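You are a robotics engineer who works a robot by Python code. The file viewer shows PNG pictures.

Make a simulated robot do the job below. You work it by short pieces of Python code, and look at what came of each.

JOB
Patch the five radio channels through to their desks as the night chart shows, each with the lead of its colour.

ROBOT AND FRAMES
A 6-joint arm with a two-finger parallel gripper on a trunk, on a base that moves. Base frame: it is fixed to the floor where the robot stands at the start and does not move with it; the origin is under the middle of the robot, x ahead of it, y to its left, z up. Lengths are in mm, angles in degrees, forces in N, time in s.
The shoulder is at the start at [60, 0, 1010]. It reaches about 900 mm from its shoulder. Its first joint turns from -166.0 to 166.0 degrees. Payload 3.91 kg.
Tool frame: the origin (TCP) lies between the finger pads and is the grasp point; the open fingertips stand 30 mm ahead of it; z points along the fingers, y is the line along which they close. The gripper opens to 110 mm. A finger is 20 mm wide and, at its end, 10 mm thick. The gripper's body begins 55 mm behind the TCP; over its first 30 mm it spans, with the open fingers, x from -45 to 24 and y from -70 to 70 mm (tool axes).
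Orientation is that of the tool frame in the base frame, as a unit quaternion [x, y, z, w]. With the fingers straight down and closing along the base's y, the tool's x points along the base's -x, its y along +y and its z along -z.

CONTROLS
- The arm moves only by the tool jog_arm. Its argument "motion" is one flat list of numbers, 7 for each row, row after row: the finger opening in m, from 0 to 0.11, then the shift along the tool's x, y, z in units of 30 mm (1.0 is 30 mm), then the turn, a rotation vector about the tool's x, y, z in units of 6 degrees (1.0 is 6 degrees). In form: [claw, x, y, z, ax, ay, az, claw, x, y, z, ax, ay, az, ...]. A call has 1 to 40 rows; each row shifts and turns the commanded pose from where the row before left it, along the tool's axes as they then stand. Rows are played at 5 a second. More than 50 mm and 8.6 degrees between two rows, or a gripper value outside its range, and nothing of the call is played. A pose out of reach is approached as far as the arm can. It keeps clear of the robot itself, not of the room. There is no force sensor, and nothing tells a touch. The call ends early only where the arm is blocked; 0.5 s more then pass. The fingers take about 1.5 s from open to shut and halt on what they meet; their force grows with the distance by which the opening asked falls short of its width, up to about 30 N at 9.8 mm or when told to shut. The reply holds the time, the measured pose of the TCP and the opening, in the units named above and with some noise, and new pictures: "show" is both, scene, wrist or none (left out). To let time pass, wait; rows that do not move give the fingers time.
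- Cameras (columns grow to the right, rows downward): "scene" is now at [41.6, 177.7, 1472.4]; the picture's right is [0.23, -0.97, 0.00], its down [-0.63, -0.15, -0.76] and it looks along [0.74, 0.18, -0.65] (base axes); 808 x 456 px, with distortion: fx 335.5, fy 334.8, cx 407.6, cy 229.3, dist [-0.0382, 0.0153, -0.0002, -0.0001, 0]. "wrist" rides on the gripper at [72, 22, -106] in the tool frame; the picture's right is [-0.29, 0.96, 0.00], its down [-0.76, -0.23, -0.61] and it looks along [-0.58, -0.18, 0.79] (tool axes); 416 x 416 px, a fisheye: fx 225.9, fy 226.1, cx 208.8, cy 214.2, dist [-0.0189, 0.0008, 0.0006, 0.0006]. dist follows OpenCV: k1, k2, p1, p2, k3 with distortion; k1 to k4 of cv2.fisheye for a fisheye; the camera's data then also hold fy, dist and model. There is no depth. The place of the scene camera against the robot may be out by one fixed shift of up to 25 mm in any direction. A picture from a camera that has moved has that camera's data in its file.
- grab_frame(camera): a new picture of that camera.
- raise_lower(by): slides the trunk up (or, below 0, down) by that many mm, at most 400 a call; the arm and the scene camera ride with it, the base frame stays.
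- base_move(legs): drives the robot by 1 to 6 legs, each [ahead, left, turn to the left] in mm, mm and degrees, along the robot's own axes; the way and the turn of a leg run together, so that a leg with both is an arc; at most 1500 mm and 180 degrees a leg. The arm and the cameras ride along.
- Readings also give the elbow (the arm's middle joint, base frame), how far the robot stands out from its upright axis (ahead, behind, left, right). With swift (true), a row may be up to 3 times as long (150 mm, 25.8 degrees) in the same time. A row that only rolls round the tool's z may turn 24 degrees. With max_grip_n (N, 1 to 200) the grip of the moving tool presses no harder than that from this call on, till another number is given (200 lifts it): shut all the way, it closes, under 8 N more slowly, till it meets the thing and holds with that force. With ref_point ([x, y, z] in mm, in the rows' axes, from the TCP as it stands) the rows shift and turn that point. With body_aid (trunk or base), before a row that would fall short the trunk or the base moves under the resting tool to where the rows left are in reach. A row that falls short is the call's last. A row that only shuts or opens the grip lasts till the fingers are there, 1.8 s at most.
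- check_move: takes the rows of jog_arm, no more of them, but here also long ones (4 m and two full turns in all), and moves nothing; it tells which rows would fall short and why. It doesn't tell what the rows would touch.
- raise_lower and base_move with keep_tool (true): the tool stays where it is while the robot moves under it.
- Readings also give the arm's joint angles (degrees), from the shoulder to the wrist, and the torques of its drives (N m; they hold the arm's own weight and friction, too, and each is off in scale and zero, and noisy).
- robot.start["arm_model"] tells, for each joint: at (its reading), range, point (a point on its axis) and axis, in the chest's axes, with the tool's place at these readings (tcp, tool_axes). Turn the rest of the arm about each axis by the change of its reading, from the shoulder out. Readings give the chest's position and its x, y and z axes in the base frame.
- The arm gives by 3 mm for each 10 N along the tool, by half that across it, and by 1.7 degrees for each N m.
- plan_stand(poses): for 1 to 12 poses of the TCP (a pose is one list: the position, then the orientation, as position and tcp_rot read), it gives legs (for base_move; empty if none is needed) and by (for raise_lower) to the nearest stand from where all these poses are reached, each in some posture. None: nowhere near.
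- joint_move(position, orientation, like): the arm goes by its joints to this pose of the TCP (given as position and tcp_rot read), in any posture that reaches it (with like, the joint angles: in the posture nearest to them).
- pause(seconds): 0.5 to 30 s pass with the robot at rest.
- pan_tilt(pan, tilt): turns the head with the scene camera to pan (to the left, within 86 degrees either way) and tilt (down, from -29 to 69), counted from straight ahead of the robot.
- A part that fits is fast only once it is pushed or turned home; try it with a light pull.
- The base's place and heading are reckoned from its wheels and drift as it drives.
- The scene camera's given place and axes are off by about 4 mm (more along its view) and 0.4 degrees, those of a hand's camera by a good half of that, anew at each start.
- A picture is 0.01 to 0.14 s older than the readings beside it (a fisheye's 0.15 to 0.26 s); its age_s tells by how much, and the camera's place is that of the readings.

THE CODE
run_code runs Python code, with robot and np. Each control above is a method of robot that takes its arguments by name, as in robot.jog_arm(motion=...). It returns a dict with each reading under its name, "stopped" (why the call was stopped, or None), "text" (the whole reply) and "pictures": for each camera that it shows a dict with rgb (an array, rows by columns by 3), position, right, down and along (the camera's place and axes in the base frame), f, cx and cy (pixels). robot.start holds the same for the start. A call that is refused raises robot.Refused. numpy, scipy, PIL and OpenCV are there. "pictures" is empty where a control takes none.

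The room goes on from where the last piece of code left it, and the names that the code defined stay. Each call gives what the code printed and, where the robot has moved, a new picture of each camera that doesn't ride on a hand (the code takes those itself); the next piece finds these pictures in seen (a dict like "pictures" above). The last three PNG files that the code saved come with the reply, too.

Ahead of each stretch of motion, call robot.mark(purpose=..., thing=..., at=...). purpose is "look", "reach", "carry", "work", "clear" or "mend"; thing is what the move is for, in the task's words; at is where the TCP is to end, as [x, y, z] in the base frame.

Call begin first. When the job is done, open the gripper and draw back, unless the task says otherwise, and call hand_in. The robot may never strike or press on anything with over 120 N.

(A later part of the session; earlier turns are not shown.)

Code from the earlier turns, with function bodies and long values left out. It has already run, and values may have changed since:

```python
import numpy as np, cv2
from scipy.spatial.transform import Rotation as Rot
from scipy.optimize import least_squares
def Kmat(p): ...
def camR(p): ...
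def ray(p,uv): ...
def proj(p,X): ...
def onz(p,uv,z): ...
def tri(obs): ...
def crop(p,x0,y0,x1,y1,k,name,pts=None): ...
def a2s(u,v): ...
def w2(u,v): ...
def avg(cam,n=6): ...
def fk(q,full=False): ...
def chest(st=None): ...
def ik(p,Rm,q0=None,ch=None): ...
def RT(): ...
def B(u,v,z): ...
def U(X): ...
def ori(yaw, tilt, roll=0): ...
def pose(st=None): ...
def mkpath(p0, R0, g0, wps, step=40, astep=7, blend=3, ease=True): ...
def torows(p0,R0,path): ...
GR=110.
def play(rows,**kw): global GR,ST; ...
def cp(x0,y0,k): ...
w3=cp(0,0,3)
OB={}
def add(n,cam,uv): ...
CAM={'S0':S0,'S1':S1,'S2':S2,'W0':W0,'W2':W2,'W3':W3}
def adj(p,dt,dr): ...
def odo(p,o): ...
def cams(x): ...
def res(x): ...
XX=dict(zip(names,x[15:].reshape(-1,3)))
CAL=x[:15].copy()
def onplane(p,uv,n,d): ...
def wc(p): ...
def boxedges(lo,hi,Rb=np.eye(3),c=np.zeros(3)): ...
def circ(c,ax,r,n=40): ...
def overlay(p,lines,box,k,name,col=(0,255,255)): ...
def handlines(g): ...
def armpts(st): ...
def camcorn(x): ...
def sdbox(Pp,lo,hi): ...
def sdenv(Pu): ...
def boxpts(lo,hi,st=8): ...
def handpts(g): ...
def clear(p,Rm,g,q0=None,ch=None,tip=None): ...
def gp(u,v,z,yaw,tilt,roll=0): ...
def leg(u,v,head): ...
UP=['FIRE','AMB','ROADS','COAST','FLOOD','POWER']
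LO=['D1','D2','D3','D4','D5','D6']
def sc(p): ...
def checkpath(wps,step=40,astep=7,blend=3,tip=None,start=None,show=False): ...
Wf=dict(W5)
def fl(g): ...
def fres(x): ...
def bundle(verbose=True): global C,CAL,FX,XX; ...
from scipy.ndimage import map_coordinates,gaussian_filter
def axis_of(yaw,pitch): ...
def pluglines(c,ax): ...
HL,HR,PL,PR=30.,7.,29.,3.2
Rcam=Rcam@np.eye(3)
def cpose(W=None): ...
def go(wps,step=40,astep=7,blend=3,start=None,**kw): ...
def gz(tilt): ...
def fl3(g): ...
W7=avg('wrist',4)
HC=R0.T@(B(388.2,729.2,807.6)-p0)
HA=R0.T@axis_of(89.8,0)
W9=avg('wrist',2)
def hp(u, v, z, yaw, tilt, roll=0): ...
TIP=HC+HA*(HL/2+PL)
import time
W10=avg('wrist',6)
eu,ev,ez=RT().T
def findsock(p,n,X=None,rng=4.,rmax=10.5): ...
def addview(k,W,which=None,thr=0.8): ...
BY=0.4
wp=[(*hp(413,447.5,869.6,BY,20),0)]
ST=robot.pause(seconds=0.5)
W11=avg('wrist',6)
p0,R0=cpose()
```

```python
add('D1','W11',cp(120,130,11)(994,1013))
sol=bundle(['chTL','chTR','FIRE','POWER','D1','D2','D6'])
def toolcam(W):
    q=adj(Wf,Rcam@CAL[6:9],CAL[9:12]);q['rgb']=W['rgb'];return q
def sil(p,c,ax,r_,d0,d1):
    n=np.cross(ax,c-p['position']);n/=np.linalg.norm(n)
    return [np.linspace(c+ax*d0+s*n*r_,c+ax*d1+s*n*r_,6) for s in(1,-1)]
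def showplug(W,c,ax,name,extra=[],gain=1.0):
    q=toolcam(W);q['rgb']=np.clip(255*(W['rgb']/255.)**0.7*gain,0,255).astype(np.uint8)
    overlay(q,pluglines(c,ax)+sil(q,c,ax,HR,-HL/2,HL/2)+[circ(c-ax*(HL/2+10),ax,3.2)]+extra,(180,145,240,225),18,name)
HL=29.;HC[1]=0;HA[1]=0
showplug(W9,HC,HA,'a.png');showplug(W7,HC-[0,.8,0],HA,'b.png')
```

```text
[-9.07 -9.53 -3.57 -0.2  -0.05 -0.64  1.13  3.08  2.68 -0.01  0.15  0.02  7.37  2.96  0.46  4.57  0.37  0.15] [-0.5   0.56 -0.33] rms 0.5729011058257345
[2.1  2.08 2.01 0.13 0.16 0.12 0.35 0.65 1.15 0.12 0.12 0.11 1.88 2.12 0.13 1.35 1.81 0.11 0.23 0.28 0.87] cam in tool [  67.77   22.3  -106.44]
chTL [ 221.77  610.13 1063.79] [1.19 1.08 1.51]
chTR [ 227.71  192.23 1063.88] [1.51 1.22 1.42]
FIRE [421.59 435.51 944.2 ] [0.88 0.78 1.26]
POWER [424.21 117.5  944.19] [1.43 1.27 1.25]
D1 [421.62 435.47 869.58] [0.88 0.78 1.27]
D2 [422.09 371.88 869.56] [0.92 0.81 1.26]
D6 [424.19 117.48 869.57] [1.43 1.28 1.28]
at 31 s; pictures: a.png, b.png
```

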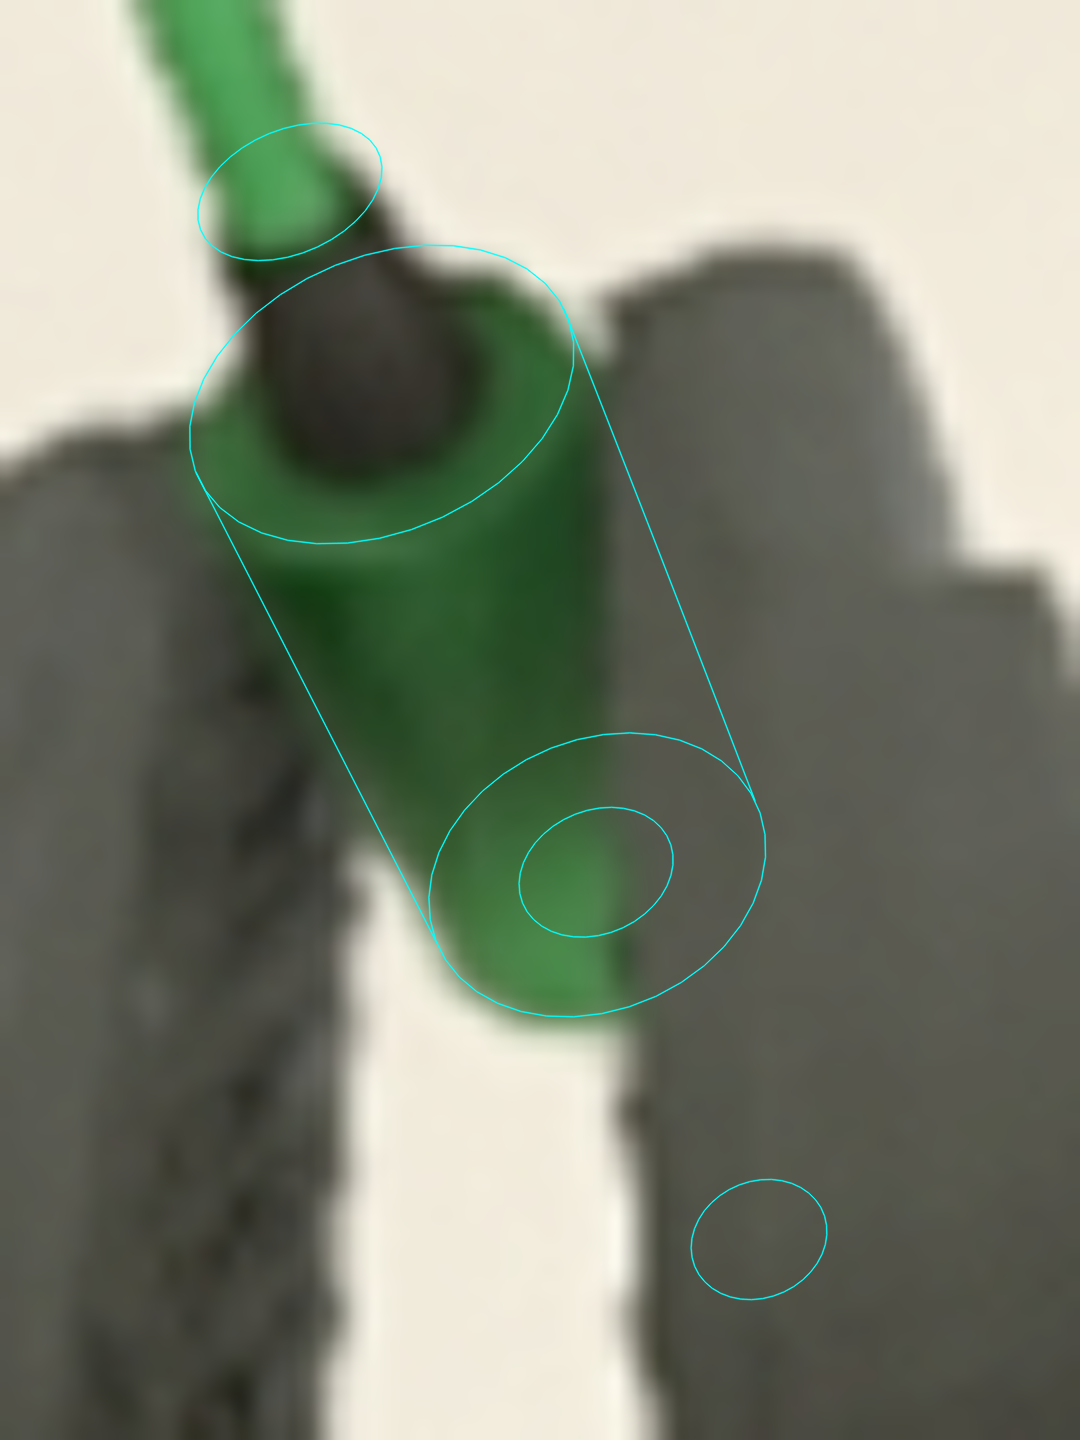

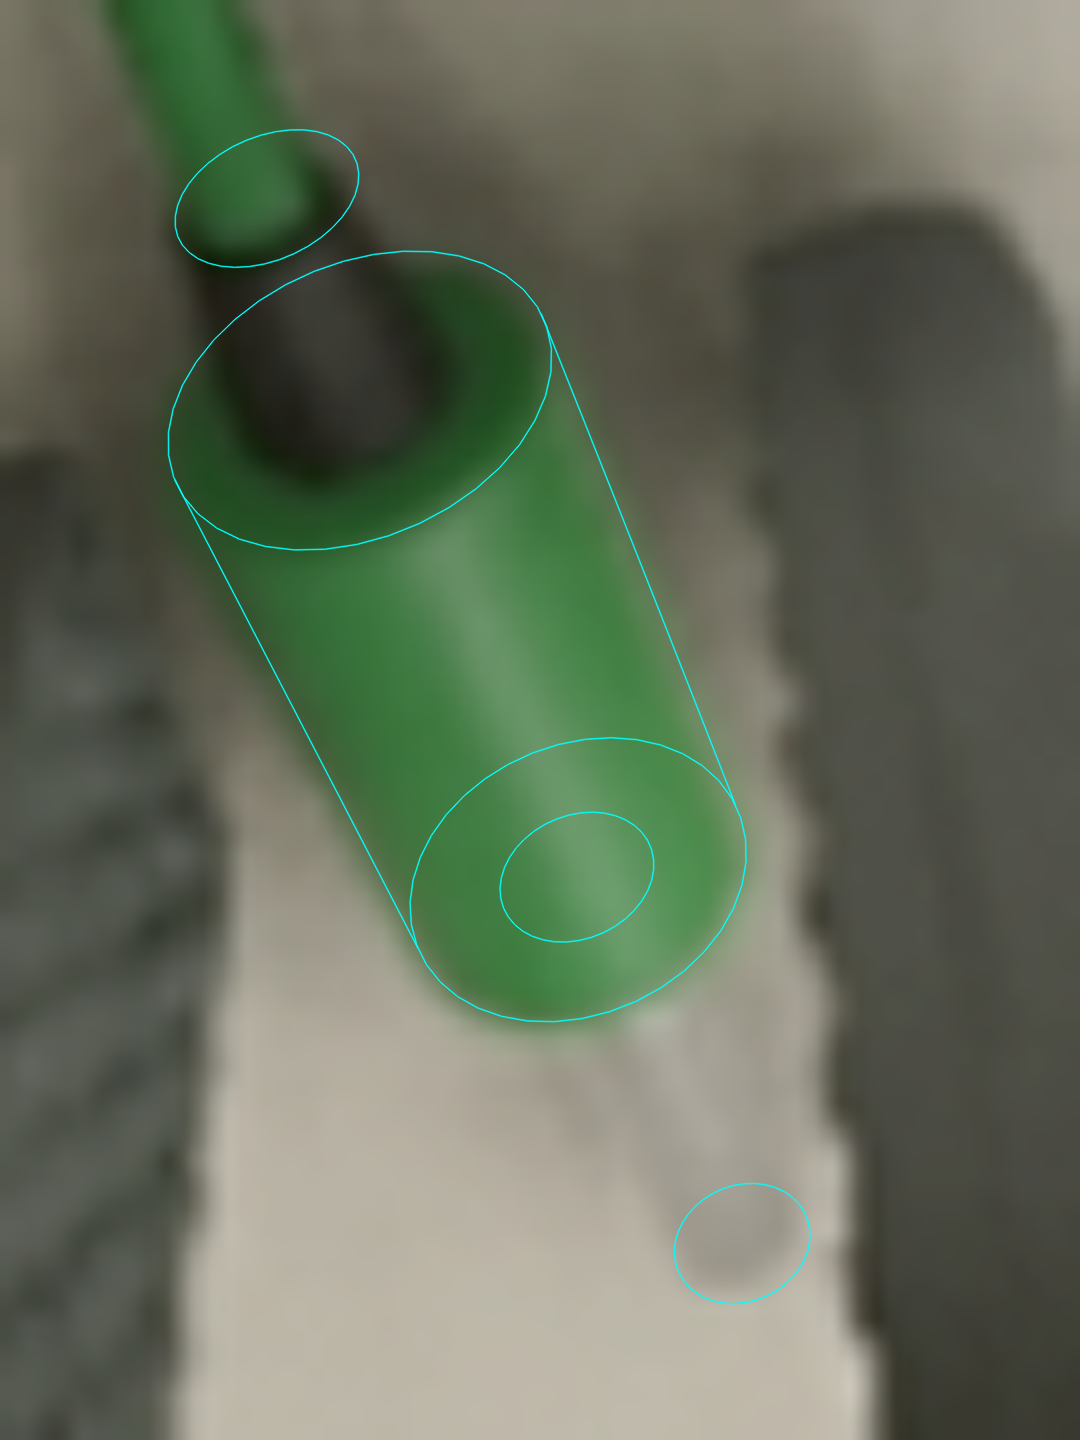

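```python
HC=HC+0.6*HA+[0,-0.2,0];HA=HA/np.linalg.norm(HA);TIP=HC+HA*(HL/2+PL);print(TIP)
BY=0.47
HOLD=lambda: [[GR/1000,0,0,0,0,0,0]]*2
def vpose(W=None,quiet=False,skip=()):
    W=W or avg('wrist',4);p=wc(W);obs=[]
    for n in LO+UP:
        if n in skip: continue
        f=findsock(p,n)
        if f is not None and f[3]>0.88: obs.append((n,f[0]))
    if len(obs)<2:
        print('too few sockets');return cpose(W)
    X=np.array([XX[n] for n,_ in obs]);uv=np.array([u for _,u in obs])
    def f(e): return np.r_[((proj(adj(p,e[:3],e[3:]),X)-uv)/0.15).ravel(),e[:3]/1.3,e[3:]/0.1]
    s_=least_squares(f,np.zeros(6),loss='soft_l1');q=adj(p,s_.x[:3],s_.x[3:]);tc=toolcam(W)
    Rm=camR(q)@camR(tc).T;pp=q['position']-Rm@tc['position']
    sd=np.sqrt(np.diag(np.linalg.inv(s_.jac.T@s_.jac)))
    if not quiet: print([n for n,_ in obs],'corr',s_.x[:3]@RT(),s_.x[3:],'rms px %.2f'%(0.15*np.sqrt(np.mean(s_.fun[:-6]**2))),'sd',sd[:3])
    return pp,Rm
def rel(n,pp=None,W=None):
    p0,R0=pp or vpose(W);ax=(R0@HA)@RT()
    d=(p0+R0@TIP-XX[n])@RT()
    print('tip-'+n,d,'yaw %.2f pitch %.2f'%(np.degrees(np.arctan2(ax[1],ax[0]))-BY,np.degrees(np.arcsin(ax[2]))));return p0,R0
def go(wps,step=40,astep=7,blend=3,start=None,hold=True,**kw):
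    p0,R0=start or mpose()
    path=mkpath(p0,R0,GR,wps,step,astep,blend);rows=torows(p0,R0,path)
    if hold: rows+=[[rows[-1][0],0,0,0,0,0,0]]*2
    r_=play(rows,**kw)
    p,Rm=mpose()
    print('t',ST['t'],'U',U(p),'err',(p-wps[-1][0])@RT(),'rot err',Rot.from_matrix(wps[-1][1].T@Rm).as_rotvec(degrees=True),'gap',ST['finger_gap'],'\n q',ST['joint angles'],'tau',ST['joint torques'],'chest z',ST['chest position'][2])
    return r_
def mpose():
    a,Ra=cpose();b,Rb=pose();return (a+b)/2,Rot.from_matrix([Ra,Rb]).mean().as_matrix()
def tgt(n,d,roll=0):
    tilt=np.degrees(np.arctan2(HA[2],-HA[0]));Rm=ori(BY,tilt,roll)
    return XX[n]+axis_of(BY,0)*d-Rm@TIP,Rm
pp=rel('D1',W=W11)
go([(*tgt('D1',-3),0)],step=8,blend=1.5,start=pp)
W12=avg('wrist',4);pp=rel('D1',W=W12)
```

```text
[-43.83  -0.2   42.14]
['D2', 'D3', 'D4', 'D5', 'D6', 'FLOOD', 'POWER'] corr [-0.72 -0.08  0.36] [-0.03 -0.04 -0.04] rms px 0.03 sd [0.48 0.36 0.46]
tip-D1 [-7.31 12.12 -0.33] yaw -0.01 pitch -0.20
t 32.4 U [362.39 434.32 894.08] err [-0.59 -0.87 -0.04] rot err [-0.3  -0.27  0.24] gap 13.3 
 q [4.8, 54.6, 0.0, 92.5, 9.7, 12.8, -14.1] tau [-0.51, -19.09, 0.01, -3.47, 0.01, -0.33, 0.05] chest z 1149.4
['D3', 'D4', 'D5', 'D6', 'FLOOD', 'POWER'] corr [ 0.53  1.13 -0.51] [ 0.01  0.01 -0.03] rms px 0.02 sd [0.53 0.35 0.48]
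tip-D1 [-2.62  0.14 -0.1 ] yaw -0.11 pitch 0.29
at 32 s; pictures: scene
```

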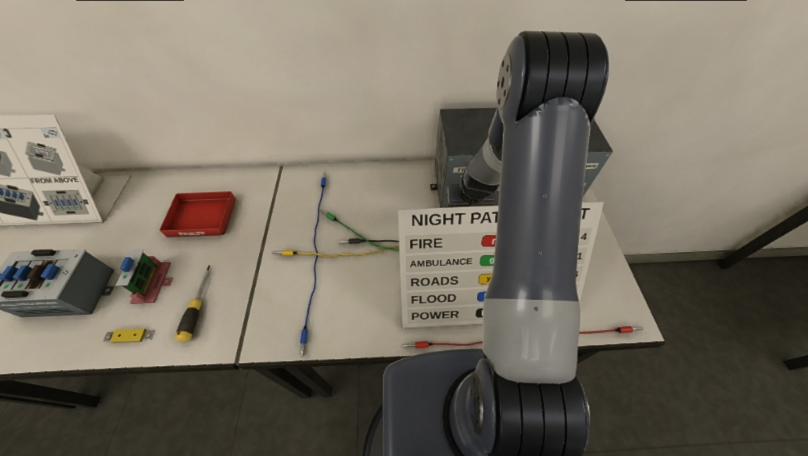

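```python
robot.mark(purpose='work',thing='green lead plug into DESK 1',at=list(tgt('D1',29)[0]))
def push(d,n=3,dv=0,dz=0,hold=2,g=None):
    R0=mpose()[1];t=R0.T@(axis_of(BY,0)*d+ev*dv+ez*dz)/30/n
    g=GR/1000 if g is None else g
    play([[g,*t,0,0,0]]*n+[[g,0,0,0,0,0,0]]*hold)
    print('t',ST['t'],'gap',ST['finger_gap'],'tau',ST['joint torques'])
push(8)
W13=avg('wrist',4);pp=rel('D1',W=W13)
showplug(W13,HC,HA,'a.png')
```

```text
t 33.5 gap 13.3 tau [-0.02, -18.27, -0.24, -3.47, 0.11, -0.42, 0.02]
['D2', 'D3', 'D4', 'D5', 'D6', 'FLOOD', 'POWER'] corr [ 0.57  0.99 -0.08] [0.01 0.05 0.03] rms px 0.04 sd [0.45 0.36 0.43]
tip-D1 [4.63 0.49 0.51] yaw -0.04 pitch 0.31
at 34 s; pictures: scene, a.png
```

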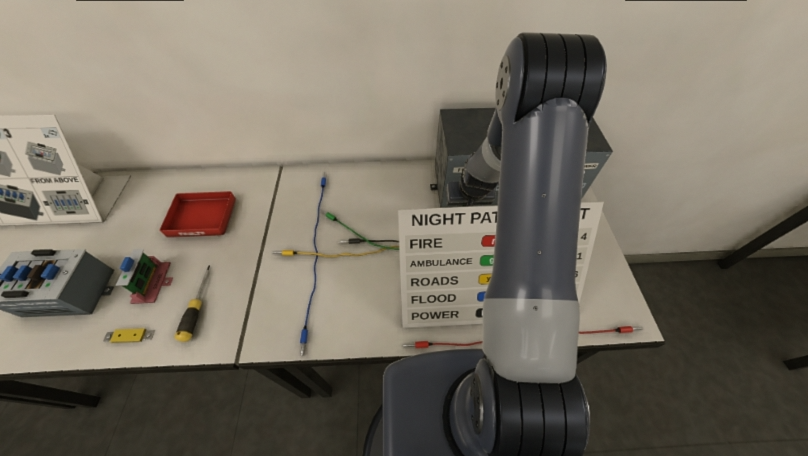

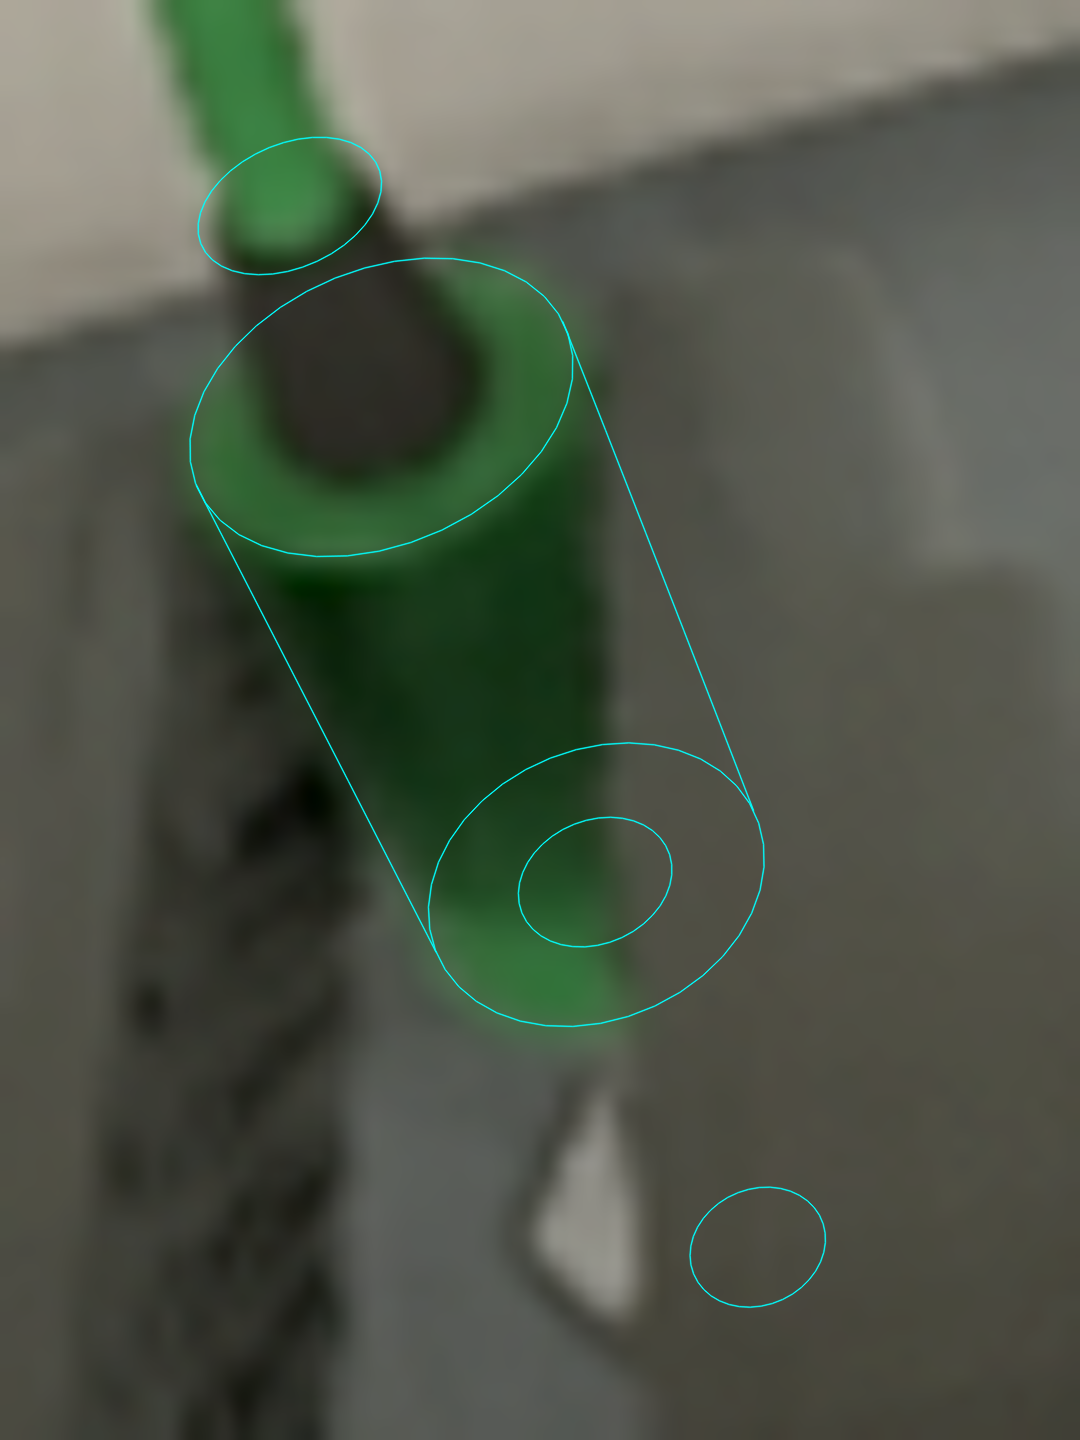

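```python
push(23,n=5,dv=-0.2,dz=-0.2)
W14=avg('wrist',4);pp=rel('D1',W=W14)
showplug(W14,HC,HA,'a.png');crop(W14,0,0,416,416,3,'w.png')
```

```text
t 35.0 gap 13.3 tau [-0.61, -20.34, -0.12, -8.0, 0.09, -2.29, 0.02]
['D2', 'D3', 'D4', 'D5', 'COAST', 'FLOOD'] corr [-1.3   0.64 -0.44] [ 0.01 -0.01  0.04] rms px 0.03 sd [0.34 0.29 0.38]
tip-D1 [22.04  0.36  0.43] yaw -0.05 pitch -0.26
at 35 s; pictures: scene, a.png, w.png
```

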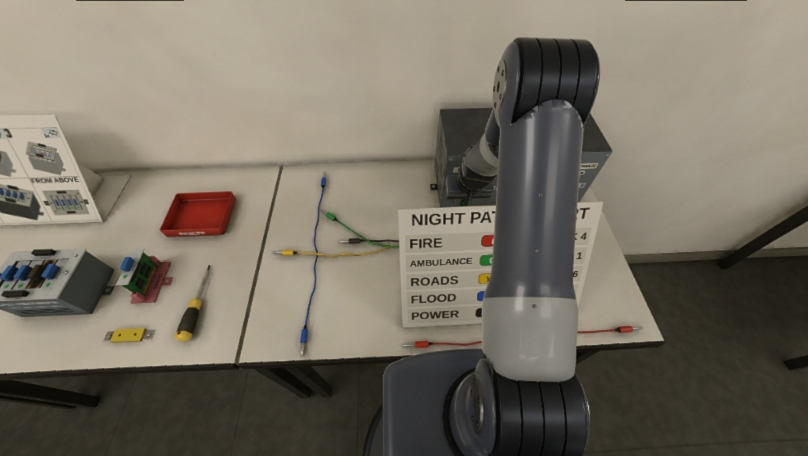

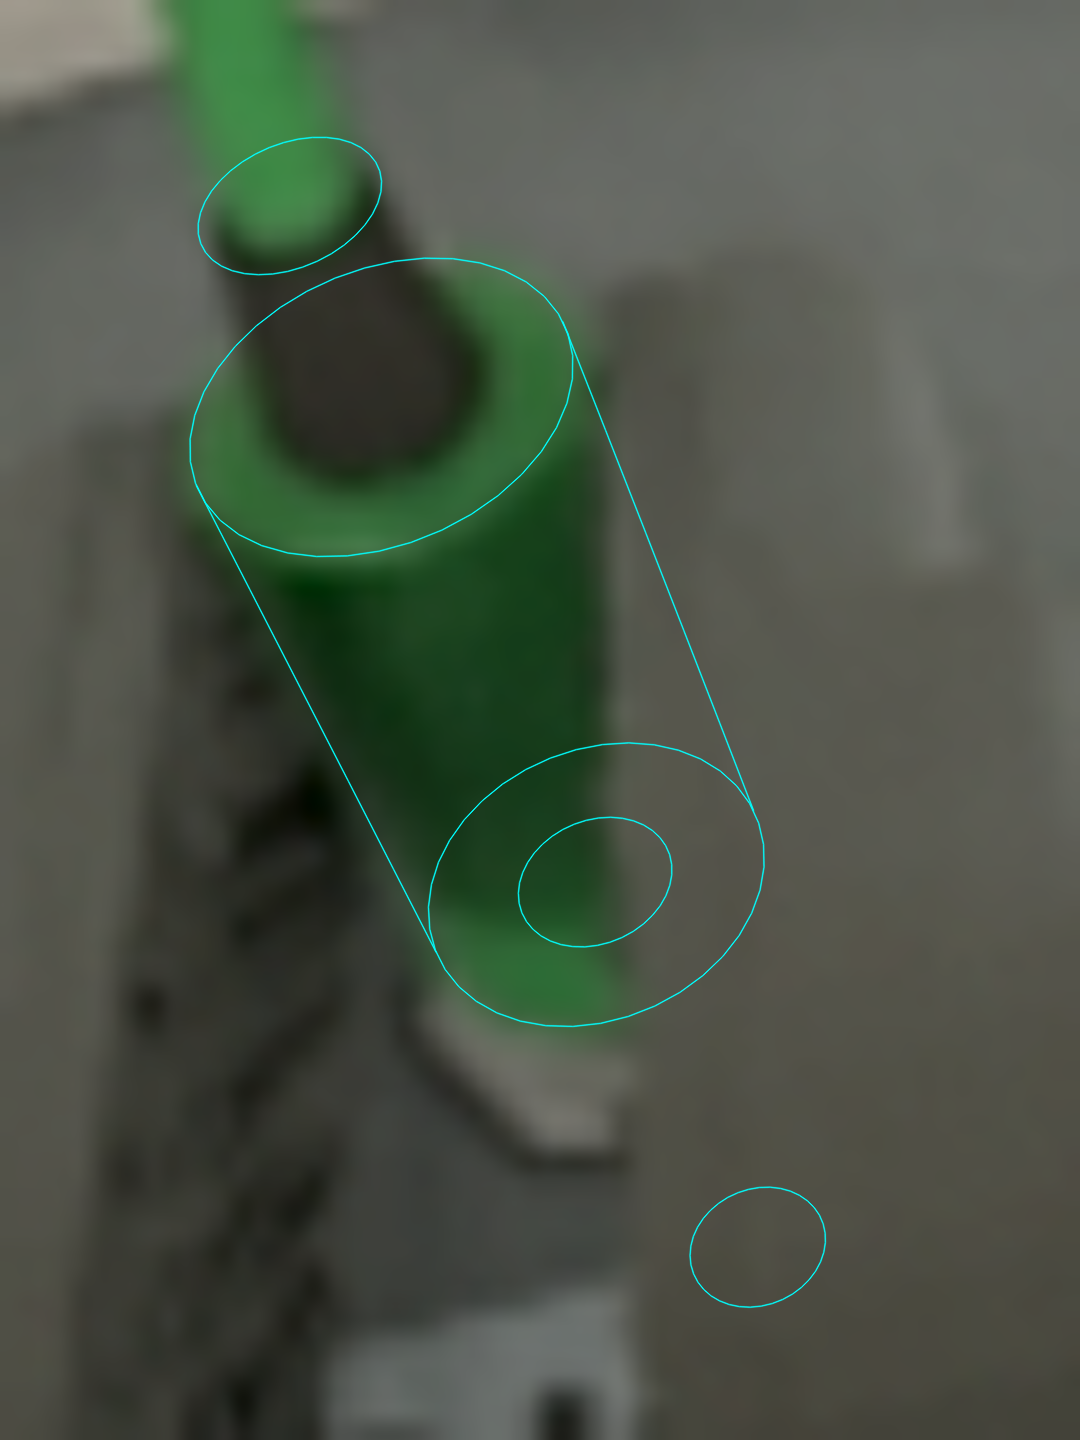

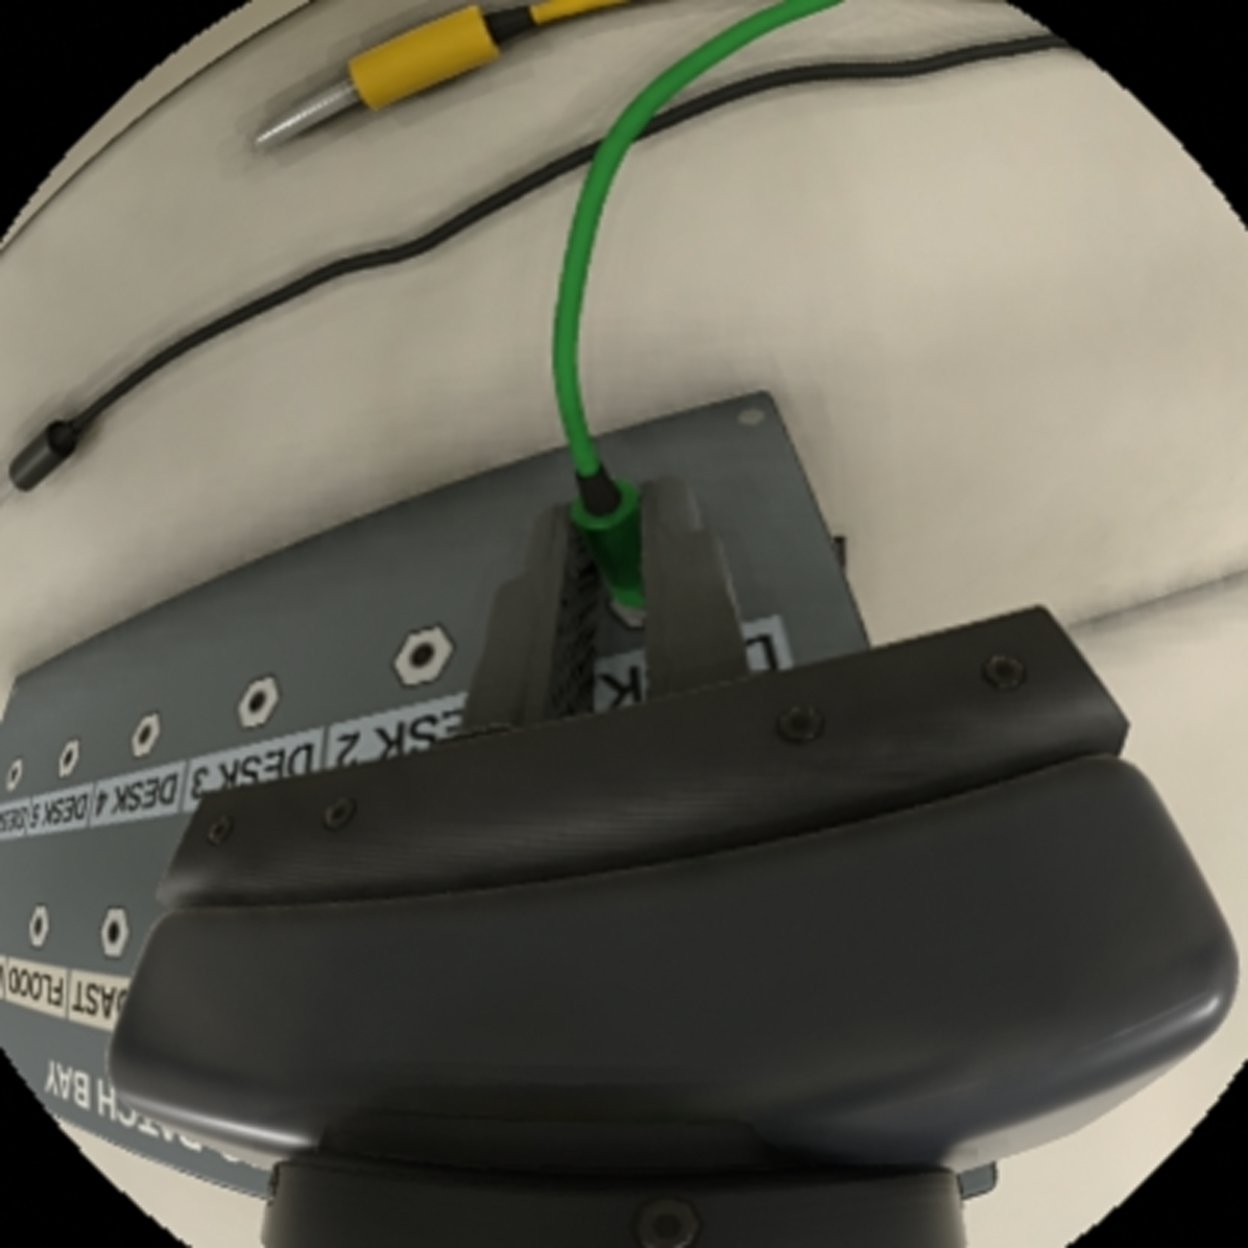

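```python
push(9,n=3)
W15=avg('wrist',4);pp=rel('D1',W=W15)
showplug(W15,HC,HA,'a.png')
```

```text
t 36.1 gap 13.3 tau [-0.94, -21.82, -0.24, -11.33, 0.27, -3.7, 0.06]
['D2', 'D3', 'D4', 'D5', 'COAST', 'FLOOD'] corr [ 0.46 -0.08  0.59] [-0.02 -0.    0.04] rms px 0.02 sd [0.33 0.28 0.38]
tip-D1 [27.98  0.43  0.2 ] yaw -0.10 pitch -0.53
at 36 s; pictures: scene, a.png
```

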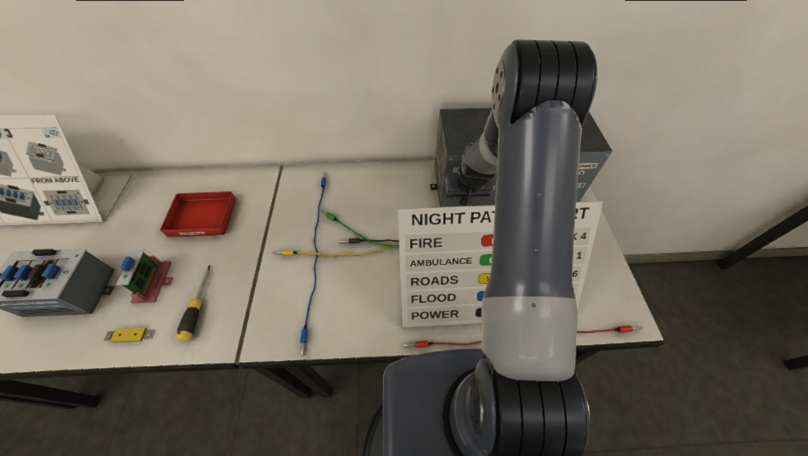

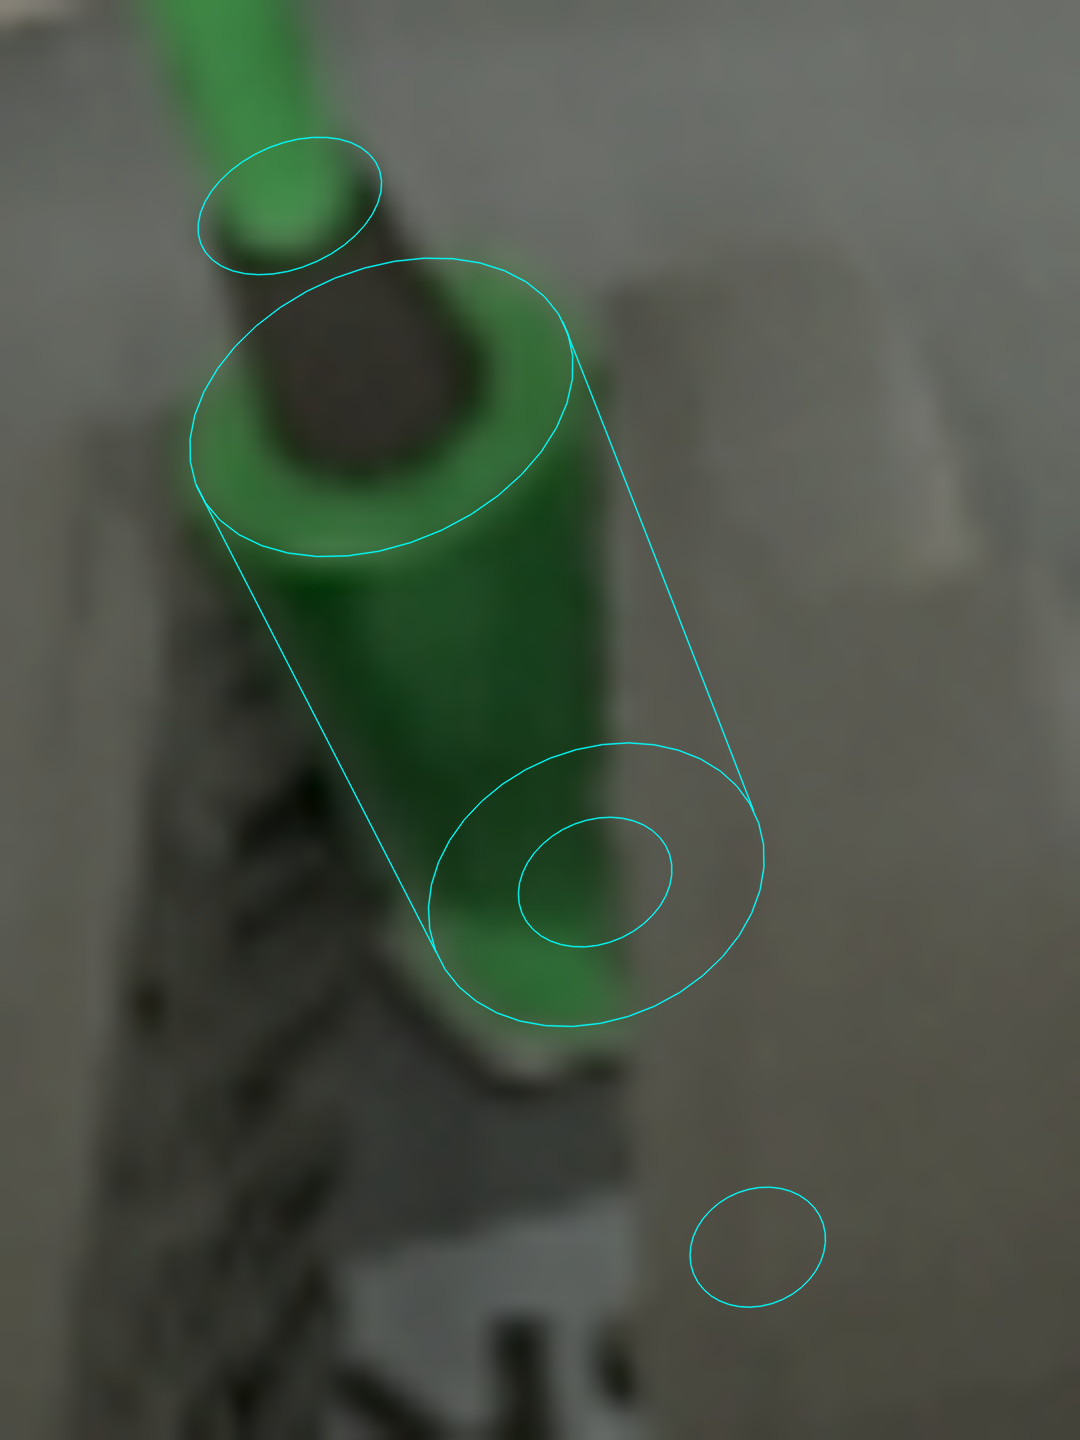

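```python
push(4,n=2)
W16=avg('wrist',4);pp=rel('D1',W=W16)
showplug(W16,HC,HA,'a.png')
```

```text
t 37.0 gap 13.3 tau [-0.93, -23.13, -0.1, -14.65, 0.37, -5.45, 0.04]
['D2', 'D3', 'D4', 'D5', 'COAST', 'FLOOD'] corr [0.45 1.42 0.65] [ 0.    0.01 -0.01] rms px 0.03 sd [0.33 0.28 0.38]
tip-D1 [28.09  0.48 -0.3 ] yaw -0.05 pitch -1.08
at 37 s; pictures: scene, a.png
```

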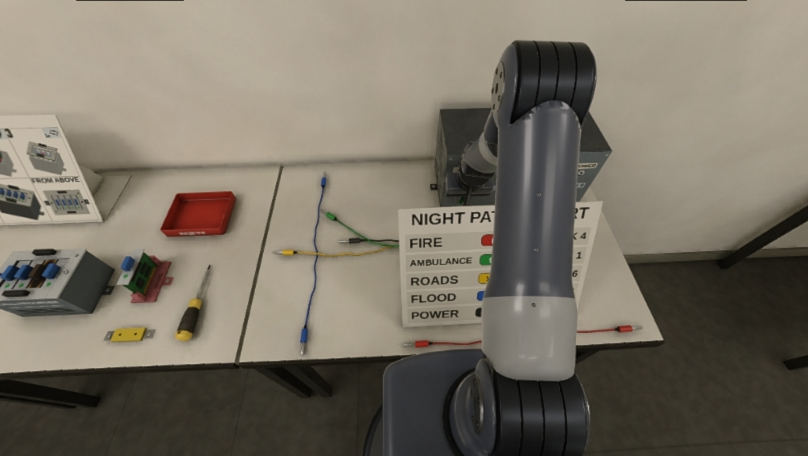

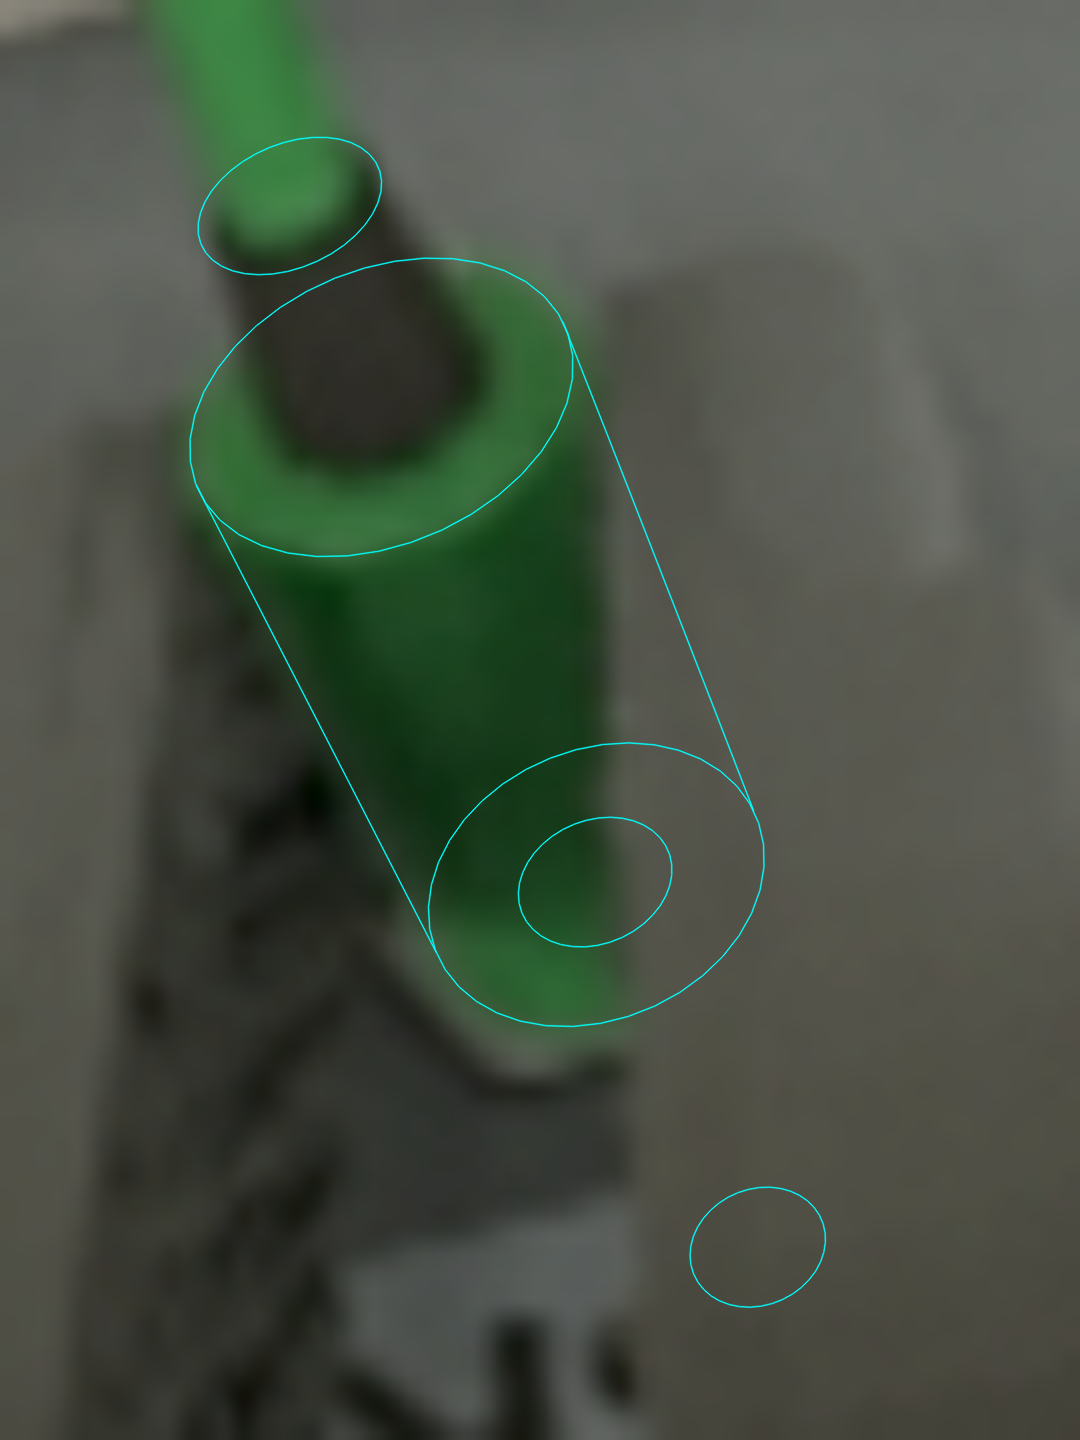

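```python
push(-16.5,n=3)
W17=avg('wrist',4);pp=rel('D1',W=W17)
S17=avg('scene',4)
crop(S17,250,130,450,290,8,'a.png');crop(W17,0,0,416,416,3,'w.png')
```

```text
t 38.3 gap 13.3 tau [-0.53, -18.22, -0.1, -0.92, 0.09, 0.75, 0.05]
['D2', 'D3', 'D4', 'D5', 'COAST', 'FLOOD'] corr [ 0.04 -0.01 -1.46] [0.05 0.02 0.02] rms px 0.03 sd [0.34 0.28 0.41]
tip-D1 [28.08  0.45 -0.09] yaw -0.04 pitch 0.38
at 38 s; pictures: scene, a.png, w.png
```

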